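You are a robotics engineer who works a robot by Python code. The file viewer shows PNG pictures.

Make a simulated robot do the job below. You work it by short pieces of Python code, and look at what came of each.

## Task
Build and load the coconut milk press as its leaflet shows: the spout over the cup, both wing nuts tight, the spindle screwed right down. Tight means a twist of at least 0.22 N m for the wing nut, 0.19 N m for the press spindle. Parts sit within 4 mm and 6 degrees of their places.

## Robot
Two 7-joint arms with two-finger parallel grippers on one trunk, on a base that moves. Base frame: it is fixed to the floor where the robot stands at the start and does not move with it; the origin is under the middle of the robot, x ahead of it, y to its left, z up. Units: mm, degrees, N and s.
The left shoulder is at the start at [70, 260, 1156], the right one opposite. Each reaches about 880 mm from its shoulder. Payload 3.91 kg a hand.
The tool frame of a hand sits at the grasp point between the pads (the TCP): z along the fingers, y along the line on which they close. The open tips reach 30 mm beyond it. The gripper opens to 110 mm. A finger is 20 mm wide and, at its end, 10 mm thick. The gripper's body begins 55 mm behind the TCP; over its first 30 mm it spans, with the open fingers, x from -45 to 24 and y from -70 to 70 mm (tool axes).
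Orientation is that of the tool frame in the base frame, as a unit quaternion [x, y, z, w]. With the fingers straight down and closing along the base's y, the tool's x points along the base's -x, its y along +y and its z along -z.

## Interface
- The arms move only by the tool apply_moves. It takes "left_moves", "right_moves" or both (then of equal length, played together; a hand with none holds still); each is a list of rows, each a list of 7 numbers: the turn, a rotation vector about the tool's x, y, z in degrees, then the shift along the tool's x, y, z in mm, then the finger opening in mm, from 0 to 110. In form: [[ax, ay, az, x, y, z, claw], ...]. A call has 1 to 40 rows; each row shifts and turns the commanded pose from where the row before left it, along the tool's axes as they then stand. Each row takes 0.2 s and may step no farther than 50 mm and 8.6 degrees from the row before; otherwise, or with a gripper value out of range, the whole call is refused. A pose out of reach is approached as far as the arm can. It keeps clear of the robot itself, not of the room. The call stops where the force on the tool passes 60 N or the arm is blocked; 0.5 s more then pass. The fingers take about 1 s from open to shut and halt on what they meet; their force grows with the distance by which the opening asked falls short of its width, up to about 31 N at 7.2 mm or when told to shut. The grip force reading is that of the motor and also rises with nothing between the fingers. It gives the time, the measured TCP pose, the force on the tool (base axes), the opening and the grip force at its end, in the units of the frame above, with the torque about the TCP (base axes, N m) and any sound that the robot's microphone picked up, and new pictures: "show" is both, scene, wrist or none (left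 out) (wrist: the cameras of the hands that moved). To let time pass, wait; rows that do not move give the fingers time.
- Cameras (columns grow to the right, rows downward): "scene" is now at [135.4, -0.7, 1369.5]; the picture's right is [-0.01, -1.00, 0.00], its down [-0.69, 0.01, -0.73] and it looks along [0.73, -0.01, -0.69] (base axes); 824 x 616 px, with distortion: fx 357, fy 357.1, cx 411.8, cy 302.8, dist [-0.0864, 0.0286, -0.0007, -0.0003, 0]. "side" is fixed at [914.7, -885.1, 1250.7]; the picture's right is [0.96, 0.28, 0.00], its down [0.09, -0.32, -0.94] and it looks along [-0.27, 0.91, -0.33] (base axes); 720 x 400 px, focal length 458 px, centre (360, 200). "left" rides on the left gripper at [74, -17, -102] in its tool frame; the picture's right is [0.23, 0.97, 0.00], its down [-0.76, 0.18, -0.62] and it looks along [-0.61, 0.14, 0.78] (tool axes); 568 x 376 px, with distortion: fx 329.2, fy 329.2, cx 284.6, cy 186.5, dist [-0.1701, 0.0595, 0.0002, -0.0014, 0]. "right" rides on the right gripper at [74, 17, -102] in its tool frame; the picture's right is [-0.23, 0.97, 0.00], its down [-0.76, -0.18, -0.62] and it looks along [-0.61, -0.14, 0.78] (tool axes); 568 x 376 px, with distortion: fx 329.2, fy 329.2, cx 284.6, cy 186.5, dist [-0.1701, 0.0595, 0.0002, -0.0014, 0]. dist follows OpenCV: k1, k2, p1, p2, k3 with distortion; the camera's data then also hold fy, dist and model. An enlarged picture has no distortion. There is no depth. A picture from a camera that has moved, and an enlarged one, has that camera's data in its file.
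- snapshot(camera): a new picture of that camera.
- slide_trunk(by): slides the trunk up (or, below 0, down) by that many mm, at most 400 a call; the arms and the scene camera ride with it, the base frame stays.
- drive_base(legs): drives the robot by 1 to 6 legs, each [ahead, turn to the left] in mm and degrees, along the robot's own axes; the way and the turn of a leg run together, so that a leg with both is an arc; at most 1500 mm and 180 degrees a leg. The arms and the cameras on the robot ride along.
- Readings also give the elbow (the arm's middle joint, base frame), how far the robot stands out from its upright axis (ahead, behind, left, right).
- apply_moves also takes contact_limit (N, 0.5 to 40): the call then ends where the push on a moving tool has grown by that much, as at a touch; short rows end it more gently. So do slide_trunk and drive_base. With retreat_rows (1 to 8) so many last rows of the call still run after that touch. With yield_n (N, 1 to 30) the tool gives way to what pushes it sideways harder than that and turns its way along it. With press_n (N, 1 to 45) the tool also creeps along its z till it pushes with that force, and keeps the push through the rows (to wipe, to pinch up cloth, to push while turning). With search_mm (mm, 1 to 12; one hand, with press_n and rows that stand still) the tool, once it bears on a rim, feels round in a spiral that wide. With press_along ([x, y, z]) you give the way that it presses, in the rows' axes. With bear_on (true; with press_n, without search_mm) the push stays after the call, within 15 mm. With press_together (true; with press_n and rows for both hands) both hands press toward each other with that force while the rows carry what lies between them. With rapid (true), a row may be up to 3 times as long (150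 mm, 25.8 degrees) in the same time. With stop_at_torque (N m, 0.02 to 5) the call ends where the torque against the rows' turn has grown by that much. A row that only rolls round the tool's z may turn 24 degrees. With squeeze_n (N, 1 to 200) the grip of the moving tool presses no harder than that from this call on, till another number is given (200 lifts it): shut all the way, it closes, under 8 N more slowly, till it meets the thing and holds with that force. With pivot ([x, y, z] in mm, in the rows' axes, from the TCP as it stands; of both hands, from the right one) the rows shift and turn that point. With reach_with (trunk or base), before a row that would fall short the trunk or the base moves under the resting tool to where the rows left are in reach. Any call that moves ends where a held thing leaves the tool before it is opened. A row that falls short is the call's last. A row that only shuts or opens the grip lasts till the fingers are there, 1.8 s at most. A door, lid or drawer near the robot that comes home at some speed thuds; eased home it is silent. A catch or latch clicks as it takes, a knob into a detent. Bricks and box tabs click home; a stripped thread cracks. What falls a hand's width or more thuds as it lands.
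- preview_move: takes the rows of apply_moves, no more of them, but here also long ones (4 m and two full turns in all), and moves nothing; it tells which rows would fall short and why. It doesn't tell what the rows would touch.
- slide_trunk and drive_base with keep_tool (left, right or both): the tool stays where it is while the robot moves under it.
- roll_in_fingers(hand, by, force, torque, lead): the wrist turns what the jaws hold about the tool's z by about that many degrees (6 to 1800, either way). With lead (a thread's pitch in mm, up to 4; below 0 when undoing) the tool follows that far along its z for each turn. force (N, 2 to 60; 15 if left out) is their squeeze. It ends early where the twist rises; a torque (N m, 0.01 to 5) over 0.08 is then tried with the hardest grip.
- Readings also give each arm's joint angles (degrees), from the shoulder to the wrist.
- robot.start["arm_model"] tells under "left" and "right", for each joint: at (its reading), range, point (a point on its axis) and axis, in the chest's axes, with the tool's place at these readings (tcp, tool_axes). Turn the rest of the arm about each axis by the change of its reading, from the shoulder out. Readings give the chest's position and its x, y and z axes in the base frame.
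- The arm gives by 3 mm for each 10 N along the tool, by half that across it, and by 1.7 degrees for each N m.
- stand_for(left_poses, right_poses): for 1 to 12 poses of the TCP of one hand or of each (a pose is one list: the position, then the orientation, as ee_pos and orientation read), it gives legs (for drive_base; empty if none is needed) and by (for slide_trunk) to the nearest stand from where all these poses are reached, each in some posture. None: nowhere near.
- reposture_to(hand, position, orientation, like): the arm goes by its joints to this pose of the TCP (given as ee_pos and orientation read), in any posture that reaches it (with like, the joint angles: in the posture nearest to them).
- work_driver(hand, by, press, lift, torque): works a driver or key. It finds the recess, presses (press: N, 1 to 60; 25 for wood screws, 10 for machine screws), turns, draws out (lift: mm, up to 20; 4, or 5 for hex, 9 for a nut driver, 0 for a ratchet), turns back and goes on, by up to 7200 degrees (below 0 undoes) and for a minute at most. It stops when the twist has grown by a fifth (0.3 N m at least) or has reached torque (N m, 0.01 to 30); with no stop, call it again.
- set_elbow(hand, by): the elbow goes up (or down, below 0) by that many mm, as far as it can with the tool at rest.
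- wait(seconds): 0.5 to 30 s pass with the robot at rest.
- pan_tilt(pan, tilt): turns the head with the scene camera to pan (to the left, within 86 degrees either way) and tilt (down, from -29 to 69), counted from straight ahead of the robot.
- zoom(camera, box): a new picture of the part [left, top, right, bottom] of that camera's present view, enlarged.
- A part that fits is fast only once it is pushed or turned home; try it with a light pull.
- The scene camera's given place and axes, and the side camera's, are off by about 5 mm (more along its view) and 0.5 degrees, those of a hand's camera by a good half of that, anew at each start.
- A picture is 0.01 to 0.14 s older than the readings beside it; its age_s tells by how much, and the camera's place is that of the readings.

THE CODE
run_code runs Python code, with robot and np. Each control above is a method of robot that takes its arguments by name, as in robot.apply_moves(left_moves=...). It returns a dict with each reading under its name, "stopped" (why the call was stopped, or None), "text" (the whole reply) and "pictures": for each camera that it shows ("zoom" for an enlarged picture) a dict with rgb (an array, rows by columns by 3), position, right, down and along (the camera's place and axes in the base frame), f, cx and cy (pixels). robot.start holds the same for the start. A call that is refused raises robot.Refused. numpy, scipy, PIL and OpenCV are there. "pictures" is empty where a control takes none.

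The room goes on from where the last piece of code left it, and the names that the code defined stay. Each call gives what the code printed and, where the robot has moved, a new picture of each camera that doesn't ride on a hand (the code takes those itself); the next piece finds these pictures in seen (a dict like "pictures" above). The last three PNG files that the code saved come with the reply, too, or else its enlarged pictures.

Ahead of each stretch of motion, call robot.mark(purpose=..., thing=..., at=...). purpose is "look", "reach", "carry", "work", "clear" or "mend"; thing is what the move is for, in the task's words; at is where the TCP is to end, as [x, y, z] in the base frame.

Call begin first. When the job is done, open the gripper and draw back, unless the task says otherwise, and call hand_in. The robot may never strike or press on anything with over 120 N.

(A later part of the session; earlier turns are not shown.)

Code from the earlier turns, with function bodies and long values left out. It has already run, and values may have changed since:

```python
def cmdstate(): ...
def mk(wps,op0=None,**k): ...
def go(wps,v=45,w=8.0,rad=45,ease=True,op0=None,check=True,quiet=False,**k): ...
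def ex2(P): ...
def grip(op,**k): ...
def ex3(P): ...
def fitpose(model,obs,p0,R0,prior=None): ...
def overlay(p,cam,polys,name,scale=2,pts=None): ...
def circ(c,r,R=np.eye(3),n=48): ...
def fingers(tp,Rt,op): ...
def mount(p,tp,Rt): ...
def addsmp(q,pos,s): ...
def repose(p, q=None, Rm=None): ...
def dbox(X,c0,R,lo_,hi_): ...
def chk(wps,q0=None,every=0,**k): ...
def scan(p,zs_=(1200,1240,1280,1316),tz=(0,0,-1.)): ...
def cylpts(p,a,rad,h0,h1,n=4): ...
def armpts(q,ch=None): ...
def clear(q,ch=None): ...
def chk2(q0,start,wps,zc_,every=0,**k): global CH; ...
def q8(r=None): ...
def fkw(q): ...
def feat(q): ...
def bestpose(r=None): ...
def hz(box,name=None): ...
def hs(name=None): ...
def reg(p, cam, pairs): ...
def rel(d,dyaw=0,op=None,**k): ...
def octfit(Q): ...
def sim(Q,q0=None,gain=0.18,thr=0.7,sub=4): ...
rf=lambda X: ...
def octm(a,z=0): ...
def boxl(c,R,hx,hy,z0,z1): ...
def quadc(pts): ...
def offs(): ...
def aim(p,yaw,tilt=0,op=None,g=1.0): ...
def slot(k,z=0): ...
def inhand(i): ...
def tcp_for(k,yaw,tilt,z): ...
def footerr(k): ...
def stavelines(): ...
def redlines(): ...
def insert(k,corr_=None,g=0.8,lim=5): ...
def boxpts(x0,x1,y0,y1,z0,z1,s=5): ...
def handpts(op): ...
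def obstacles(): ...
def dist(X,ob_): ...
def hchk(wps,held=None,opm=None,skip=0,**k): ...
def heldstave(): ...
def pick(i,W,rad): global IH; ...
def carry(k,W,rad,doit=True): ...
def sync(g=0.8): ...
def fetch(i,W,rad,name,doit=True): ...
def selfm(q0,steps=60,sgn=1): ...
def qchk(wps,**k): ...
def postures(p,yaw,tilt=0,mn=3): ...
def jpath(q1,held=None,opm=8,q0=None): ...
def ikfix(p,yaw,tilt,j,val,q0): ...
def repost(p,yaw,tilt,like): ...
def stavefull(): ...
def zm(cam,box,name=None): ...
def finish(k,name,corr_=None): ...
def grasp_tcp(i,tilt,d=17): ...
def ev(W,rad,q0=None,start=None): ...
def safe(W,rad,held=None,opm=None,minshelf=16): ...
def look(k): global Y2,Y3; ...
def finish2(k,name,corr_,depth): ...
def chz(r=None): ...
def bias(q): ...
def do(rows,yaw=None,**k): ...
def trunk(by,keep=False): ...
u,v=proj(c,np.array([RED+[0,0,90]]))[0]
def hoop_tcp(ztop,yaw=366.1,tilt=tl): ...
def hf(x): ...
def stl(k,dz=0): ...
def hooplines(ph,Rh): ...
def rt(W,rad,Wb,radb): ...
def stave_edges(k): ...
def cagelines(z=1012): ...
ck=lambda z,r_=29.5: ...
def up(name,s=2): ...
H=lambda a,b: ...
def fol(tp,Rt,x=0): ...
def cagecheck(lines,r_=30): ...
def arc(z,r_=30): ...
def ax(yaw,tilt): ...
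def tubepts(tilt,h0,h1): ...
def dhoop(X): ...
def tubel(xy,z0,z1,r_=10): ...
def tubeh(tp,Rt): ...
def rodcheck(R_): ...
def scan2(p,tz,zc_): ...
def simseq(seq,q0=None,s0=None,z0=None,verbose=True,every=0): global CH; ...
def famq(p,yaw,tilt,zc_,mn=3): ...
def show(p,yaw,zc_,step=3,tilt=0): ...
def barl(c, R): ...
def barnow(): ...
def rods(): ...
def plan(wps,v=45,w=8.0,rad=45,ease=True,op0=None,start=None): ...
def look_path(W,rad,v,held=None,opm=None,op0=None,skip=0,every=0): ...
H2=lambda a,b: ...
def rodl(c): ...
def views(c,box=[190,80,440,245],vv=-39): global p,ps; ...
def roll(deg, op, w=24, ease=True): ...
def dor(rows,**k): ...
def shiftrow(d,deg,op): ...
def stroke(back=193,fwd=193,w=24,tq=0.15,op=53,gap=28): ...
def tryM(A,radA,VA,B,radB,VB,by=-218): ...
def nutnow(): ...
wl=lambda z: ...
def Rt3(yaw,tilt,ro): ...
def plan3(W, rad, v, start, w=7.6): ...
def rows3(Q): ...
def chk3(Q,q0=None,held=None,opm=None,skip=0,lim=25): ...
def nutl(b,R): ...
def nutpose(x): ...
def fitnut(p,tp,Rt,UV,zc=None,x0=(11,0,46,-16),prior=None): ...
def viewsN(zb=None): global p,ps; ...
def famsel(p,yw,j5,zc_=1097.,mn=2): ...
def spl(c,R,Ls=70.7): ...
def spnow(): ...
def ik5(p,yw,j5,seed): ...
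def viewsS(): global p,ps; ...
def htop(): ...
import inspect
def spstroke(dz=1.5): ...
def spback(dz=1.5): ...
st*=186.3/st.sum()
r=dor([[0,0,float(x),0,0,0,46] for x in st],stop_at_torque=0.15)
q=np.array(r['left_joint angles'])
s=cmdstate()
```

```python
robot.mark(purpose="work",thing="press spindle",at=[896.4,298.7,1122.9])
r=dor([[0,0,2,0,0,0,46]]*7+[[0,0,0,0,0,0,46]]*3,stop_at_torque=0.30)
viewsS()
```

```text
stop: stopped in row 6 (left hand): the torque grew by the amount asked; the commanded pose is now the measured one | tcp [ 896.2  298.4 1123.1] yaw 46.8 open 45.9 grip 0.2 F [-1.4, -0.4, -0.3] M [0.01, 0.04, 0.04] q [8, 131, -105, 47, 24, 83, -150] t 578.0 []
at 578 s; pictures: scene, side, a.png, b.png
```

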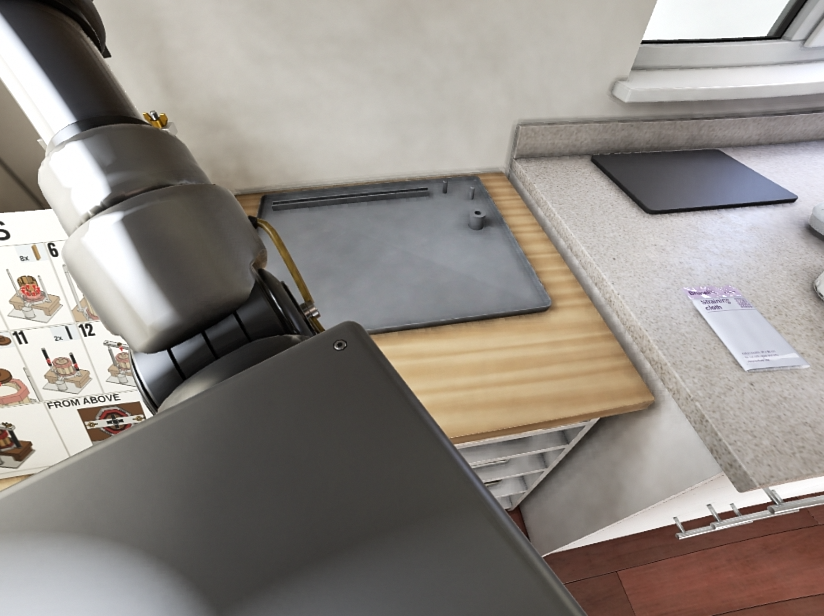

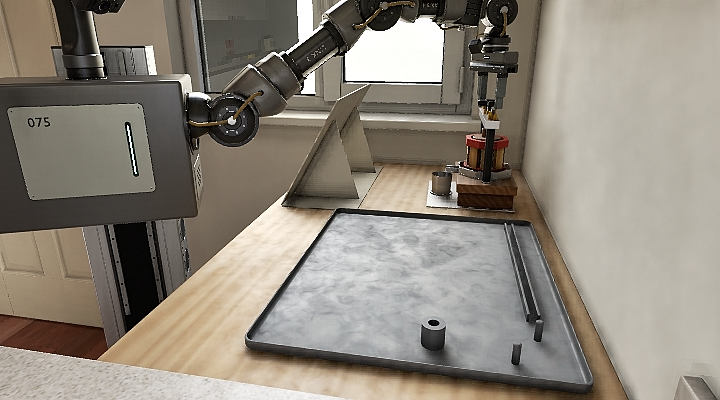

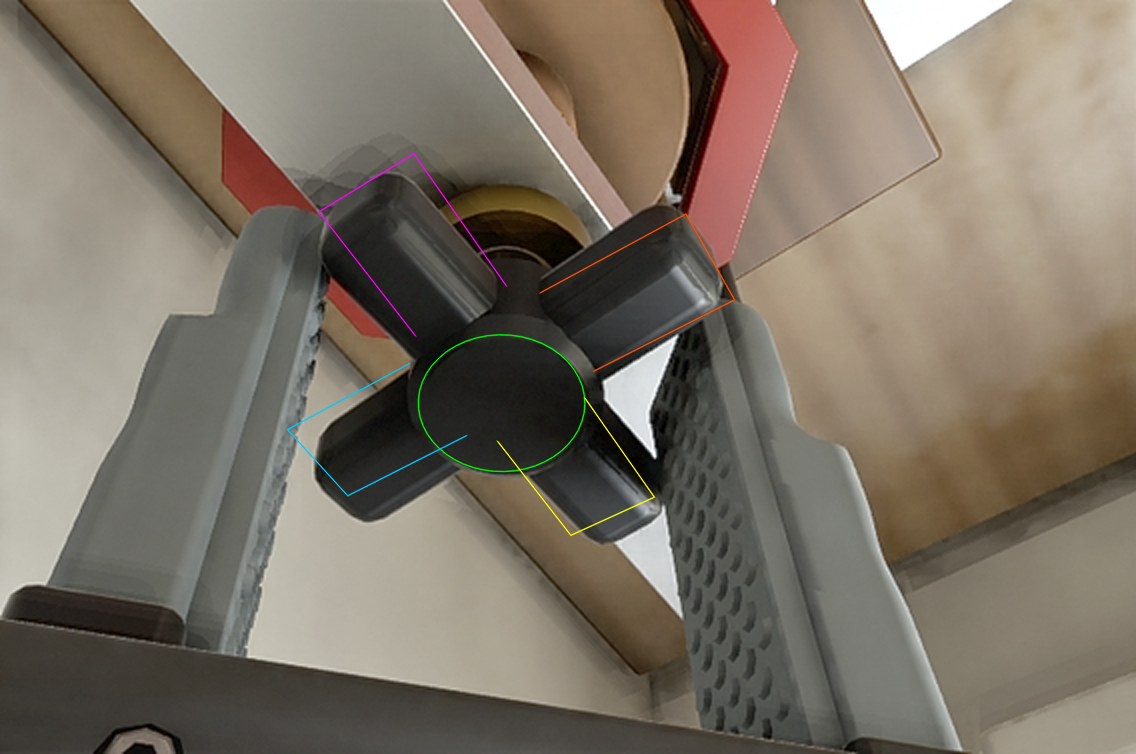

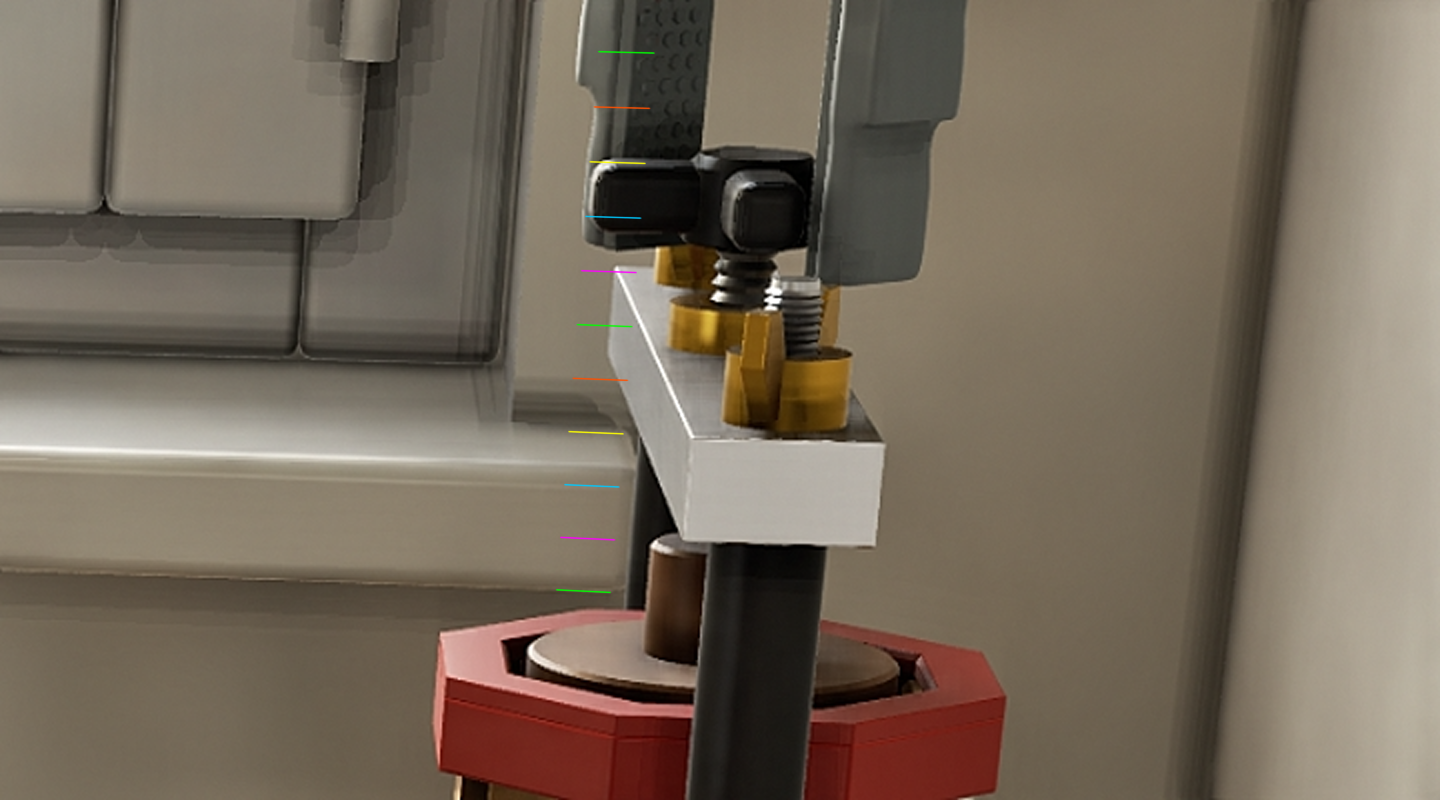

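```python
r=dor([[0,0,1.5,0,0,0,46],[0,0,1.0,0,0,0,46]]+[[0,0,0,0,0,0,46]]*3)
print([l for l in r['text'].split('\n') if 'mean' in l or 'moment' in l])
```

```text
stop: None | tcp [ 896.2  298.7 1122.8] yaw 44.7 open 46.3 grip 2.8 F [-0.7, -0.9, 0.5] M [0.06, -0.02, 0.32] q [8, 131, -105, 47, 25, 83, -151] t 579.1 []
['left_mean force: [-0.74, -0.6, 0.47]', 'left_moment: [0.06, -0.02, 0.32]', 'right_mean force: [0.22, -0.04, -0.16]', 'right_moment: [-0.02, 0.01, 0.02]']
at 579 s; pictures: scene, side
```

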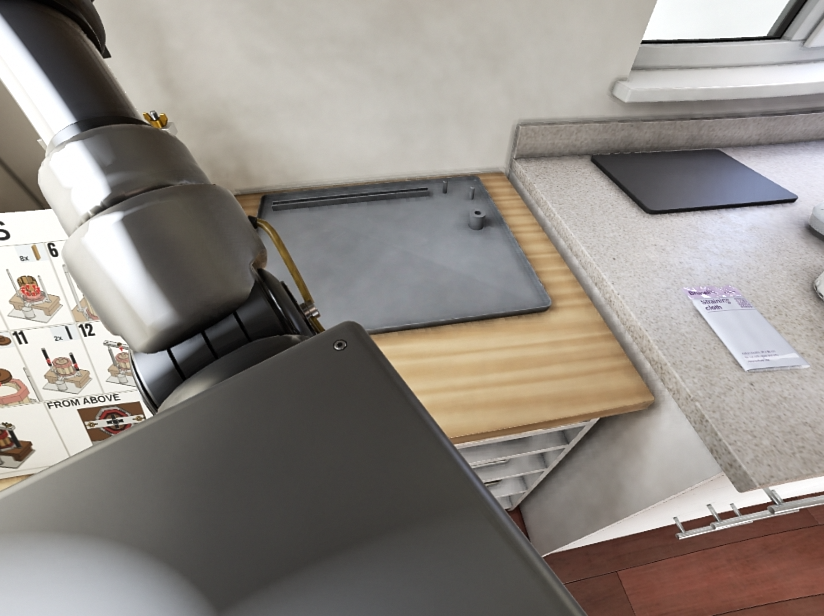

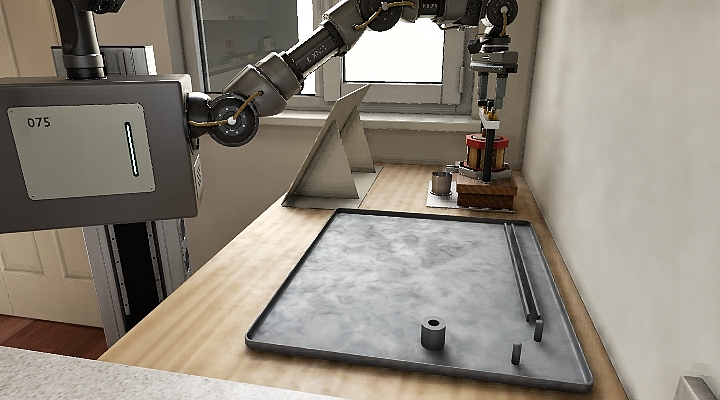

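```python
s=cmdstate(); print(s)
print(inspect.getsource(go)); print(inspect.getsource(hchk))
for W,V in [([[s[0],s[1],1152,50,0,70],[840,292,1153,45,0,80],[785,280,1150,40,0,90]],[40,90,140,60]),
            ([[s[0],s[1],1152,50,0,70],[840,292,1153,45,0,80],[770,290,1160,35,0,90]],[40,90,140,60])]:
    look_path(W,10,V,op0=68,every=2)
```

```text
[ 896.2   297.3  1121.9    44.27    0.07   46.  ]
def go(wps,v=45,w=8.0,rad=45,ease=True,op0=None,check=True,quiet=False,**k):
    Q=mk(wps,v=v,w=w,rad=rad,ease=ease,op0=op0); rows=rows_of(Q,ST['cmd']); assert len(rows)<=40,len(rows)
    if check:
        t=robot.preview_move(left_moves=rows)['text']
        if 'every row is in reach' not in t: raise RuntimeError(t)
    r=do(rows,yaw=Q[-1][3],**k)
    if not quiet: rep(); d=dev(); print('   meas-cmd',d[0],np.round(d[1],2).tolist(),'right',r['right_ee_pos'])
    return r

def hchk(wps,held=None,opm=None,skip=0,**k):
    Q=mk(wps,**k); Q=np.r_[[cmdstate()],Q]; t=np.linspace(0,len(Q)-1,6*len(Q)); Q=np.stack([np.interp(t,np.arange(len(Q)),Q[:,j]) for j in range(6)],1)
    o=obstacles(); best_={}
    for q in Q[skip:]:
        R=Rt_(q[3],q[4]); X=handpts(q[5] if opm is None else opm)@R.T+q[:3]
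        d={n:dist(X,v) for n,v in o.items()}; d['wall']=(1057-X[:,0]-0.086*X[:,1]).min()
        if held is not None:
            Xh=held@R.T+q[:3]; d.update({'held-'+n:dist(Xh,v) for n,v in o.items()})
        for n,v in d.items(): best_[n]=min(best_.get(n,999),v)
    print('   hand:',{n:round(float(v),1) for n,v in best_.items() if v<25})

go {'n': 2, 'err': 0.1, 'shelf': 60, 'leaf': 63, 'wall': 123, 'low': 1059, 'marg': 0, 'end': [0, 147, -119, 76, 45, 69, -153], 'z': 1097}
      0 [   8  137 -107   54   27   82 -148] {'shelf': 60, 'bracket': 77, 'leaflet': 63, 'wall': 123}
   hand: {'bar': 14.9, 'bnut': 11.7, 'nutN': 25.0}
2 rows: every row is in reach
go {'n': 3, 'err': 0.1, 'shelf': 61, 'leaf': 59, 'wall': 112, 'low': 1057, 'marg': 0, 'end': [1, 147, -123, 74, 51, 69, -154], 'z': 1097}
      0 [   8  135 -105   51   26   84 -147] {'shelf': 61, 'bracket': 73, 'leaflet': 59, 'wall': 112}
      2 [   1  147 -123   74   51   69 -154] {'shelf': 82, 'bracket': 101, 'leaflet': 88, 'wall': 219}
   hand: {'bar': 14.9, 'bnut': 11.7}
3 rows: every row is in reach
at 579 s; pictures: scene, side
```

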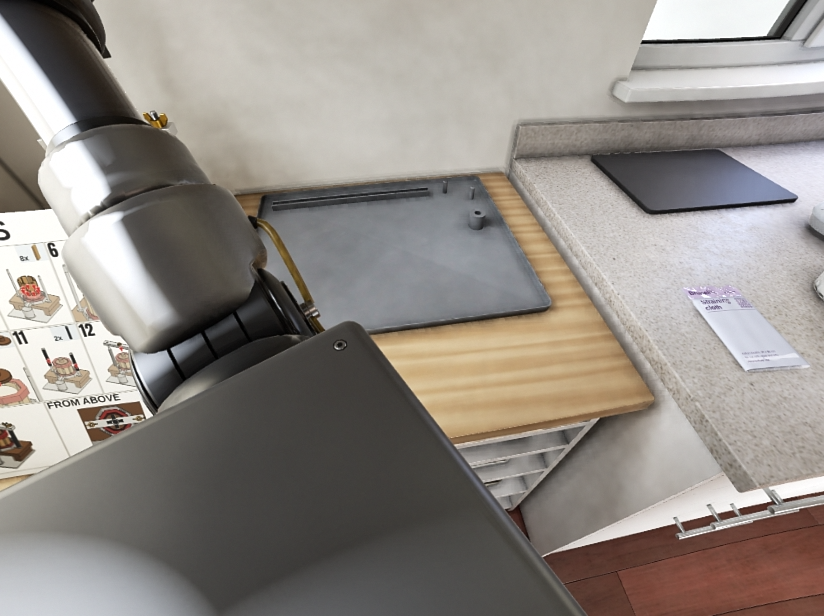

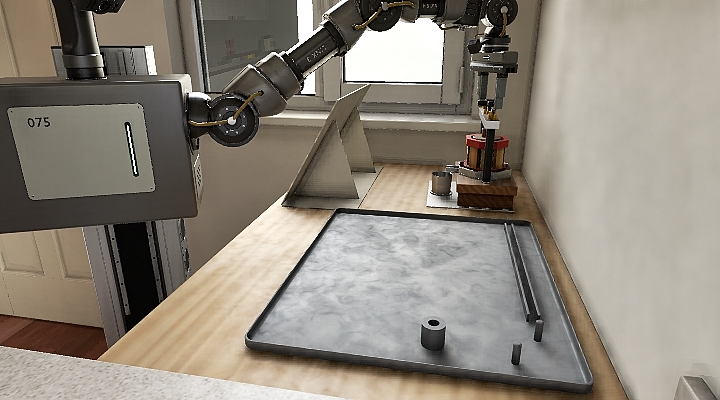

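```python
W=[[s[0],s[1],1156,48,0,72],[835,294,1158,43,0,80],[762,292,1160,36,0,90]]; V=[6,16,28,10]
look_path(W,10,V,op0=68,every=2)
Q=mk(W,v=V,rad=10,op0=68); print(np.round(Q,1))
```

```text
go {'n': 11, 'err': 0.1, 'shelf': 66, 'leaf': 49, 'wall': 92, 'low': 1055, 'marg': 0, 'end': [1, 146, -127, 74, 58, 68, -150], 'z': 1097}
      0 [   8  131 -105   47   26   84 -149] {'shelf': 76, 'bracket': 80, 'leaflet': 50, 'wall': 92}
      2 [  10  131 -104   42   27   88 -146] {'shelf': 69, 'bracket': 74, 'leaflet': 49, 'wall': 92}
      4 [   9  136 -108   50   33   84 -144] {'shelf': 67, 'bracket': 79, 'leaflet': 58, 'wall': 120}
      6 [   6  142 -115   63   44   76 -145] {'shelf': 78, 'bracket': 84, 'leaflet': 74, 'wall': 166}
      8 [   3  145 -122   70   52   71 -148] {'shelf': 81, 'bracket': 95, 'leaflet': 83, 'wall': 203}
      10 [   1  146 -127   74   58   68 -150] {'shelf': 86, 'bracket': 107, 'leaflet': 88, 'wall': 227}
   hand: {'bar': 14.9, 'bnut': 11.7, 'nutN': 24.4}
11 rows: every row is in reach
[[ 896.2  297.3 1128.3   45.     0.1   68.7]
 [ 896.2  297.3 1136.6   45.9    0.    69.7]
 [ 896.1  297.3 1147.6   47.1    0.    71. ]
 [ 886.4  296.8 1156.3   47.2    0.    73.3]
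 [ 868.3  295.8 1156.9   45.7    0.    75.6]
 [ 846.6  294.6 1157.6   43.9    0.    78.5]
 [ 822.3  293.7 1158.3   41.8    0.    81.7]
 [ 801.8  293.1 1158.9   39.8    0.    84.5]
 [ 785.4  292.6 1159.4   38.2    0.    86.8]
 [ 772.4  292.3 1159.7   37.     0.    88.6]
 [ 762.   292.  1160.    36.     0.    90. ]]
at 579 s; pictures: scene, side
```

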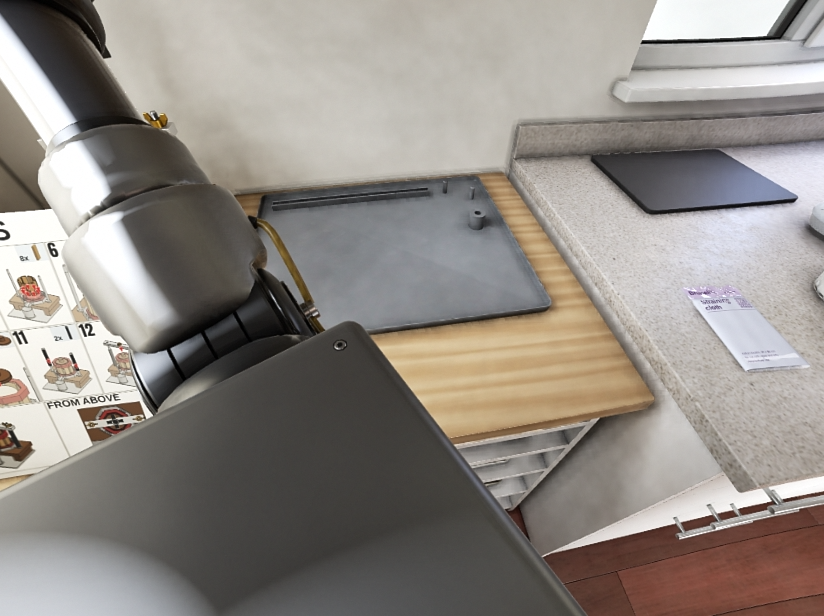

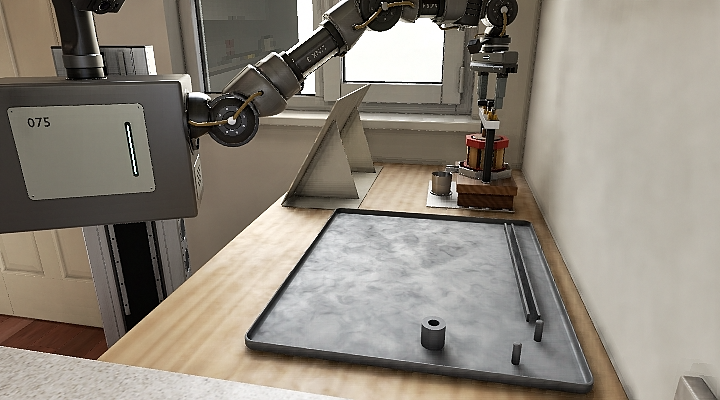

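```python
robot.mark(purpose="clear",thing="press spindle",at=[762,292,1160])
r=dor([[0,0,0,0,0,0,68]])
assert r['left_opening']>62
r=go(W,v=V,rad=10,op0=68)
p=robot.snapshot(camera='left')['pictures']['left']
from PIL import Image
Image.fromarray(p['rgb']).resize((1136,752),Image.LANCZOS).save('a.png')
ps=zm('side',[u-75,v-45,u+60,v+90],'b.png')
```

```text
stop: None | tcp [ 896.7  298.6 1122.7] yaw 44.2 open 68.3 grip 0.0 F [-0.1, -0.3, 0.8] M [0.0, 0.02, 0.01] q [8, 131, -105, 47, 25, 83, -151] t 580.0 []
stop: None | tcp [ 762.9  292.7 1162.6] yaw 35.64 tilt -0.36 roll 0.00 open 90.5 grip 0.1 F [-1.2, -0.9, -0.2] M [0.01, 0.0, 0.02]
   q [0.9, 145.8, -127.8, 72.6, 60.1, 67.5, -149.0] elbow [588.7, 78.4, 1397.1] chest z 1097.2 t 583.0
   >> left joints allow a turn about the tool's z of: [40.0, -320.0]
   meas-cmd [0.9 0.7 2.6] [0.22, -0.29, -0.36] right [157.0, -520.2, 1146.5]
at 583 s; pictures: scene, side, a.png, b.png
```

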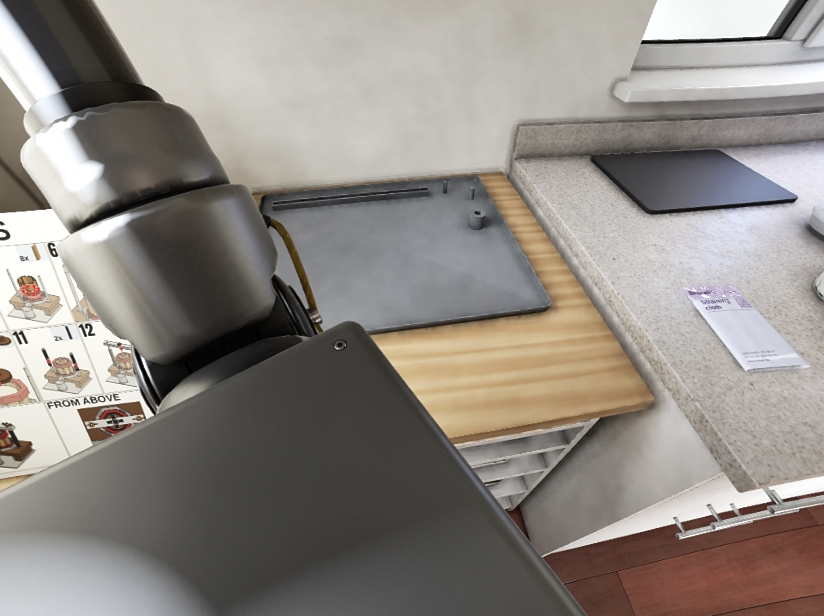

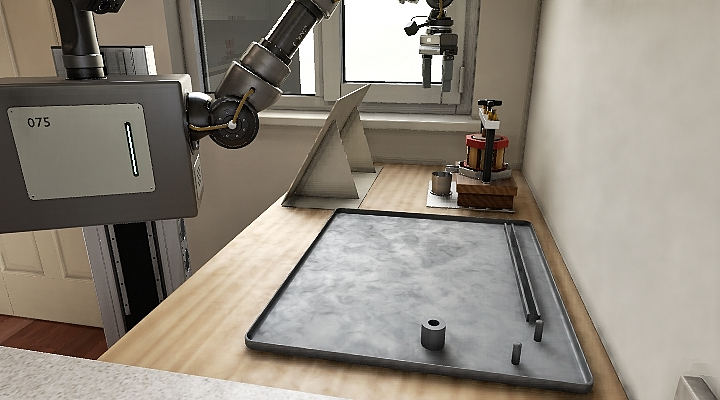

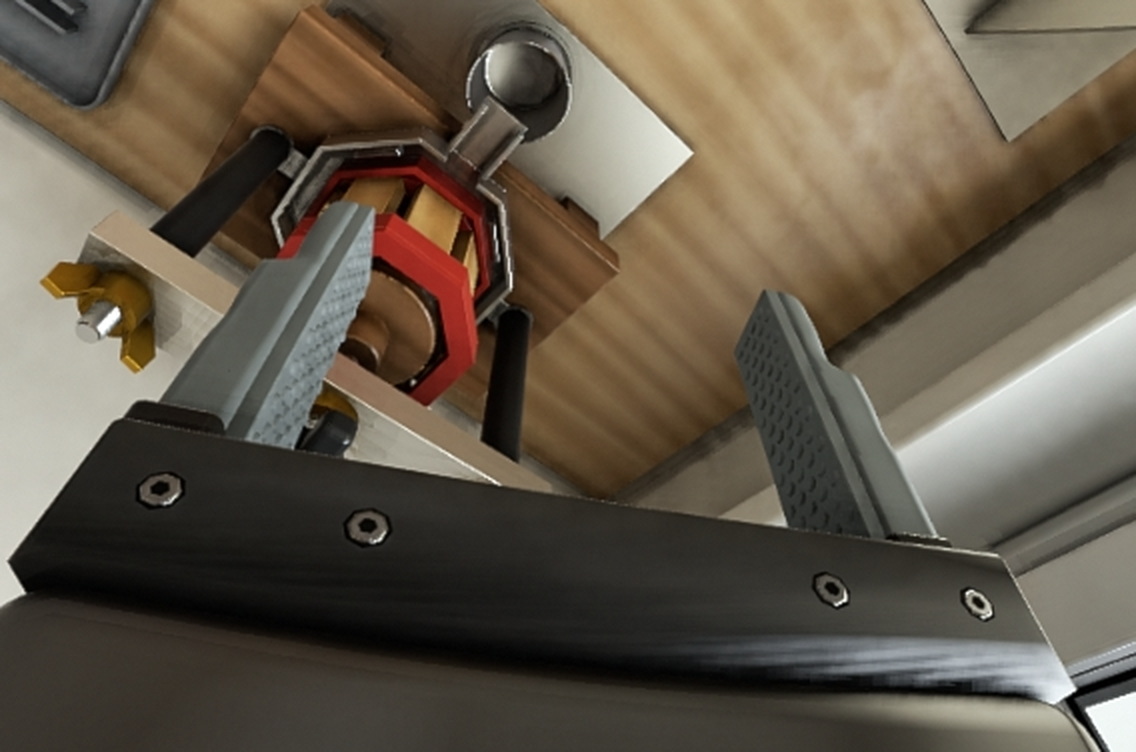

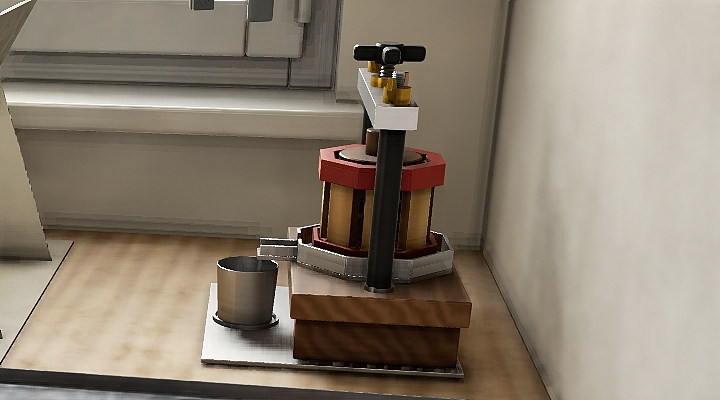

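```python
zm('left',[130,0,330,130],'a.png')
zm('left',[110,110,290,235],'b.png')
zm('side',[u-62,v-35,u+38,v+82],'c.png')
print(robot.snapshot(camera='side')['text'][:200])
```

```text
taken
at 583 s; pictures: a.png, b.png, c.png
```

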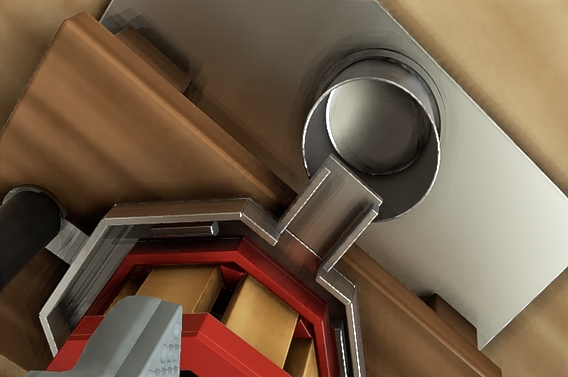

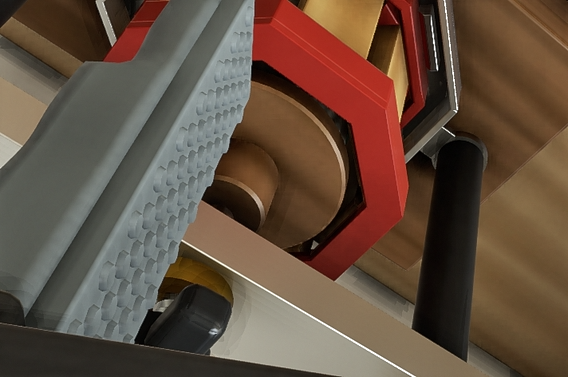

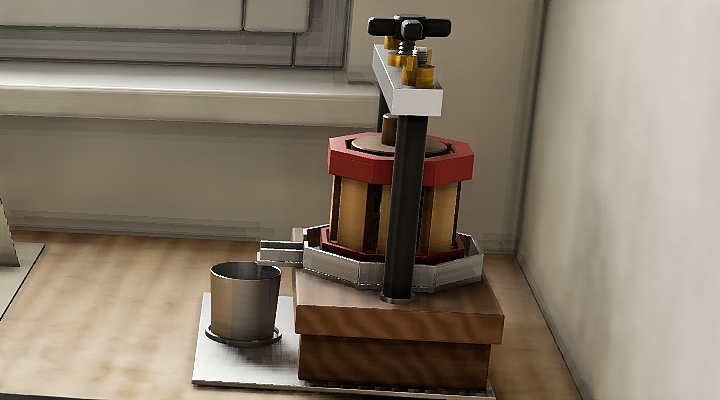

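Request:
hand_in()

```text
Handed in.
```

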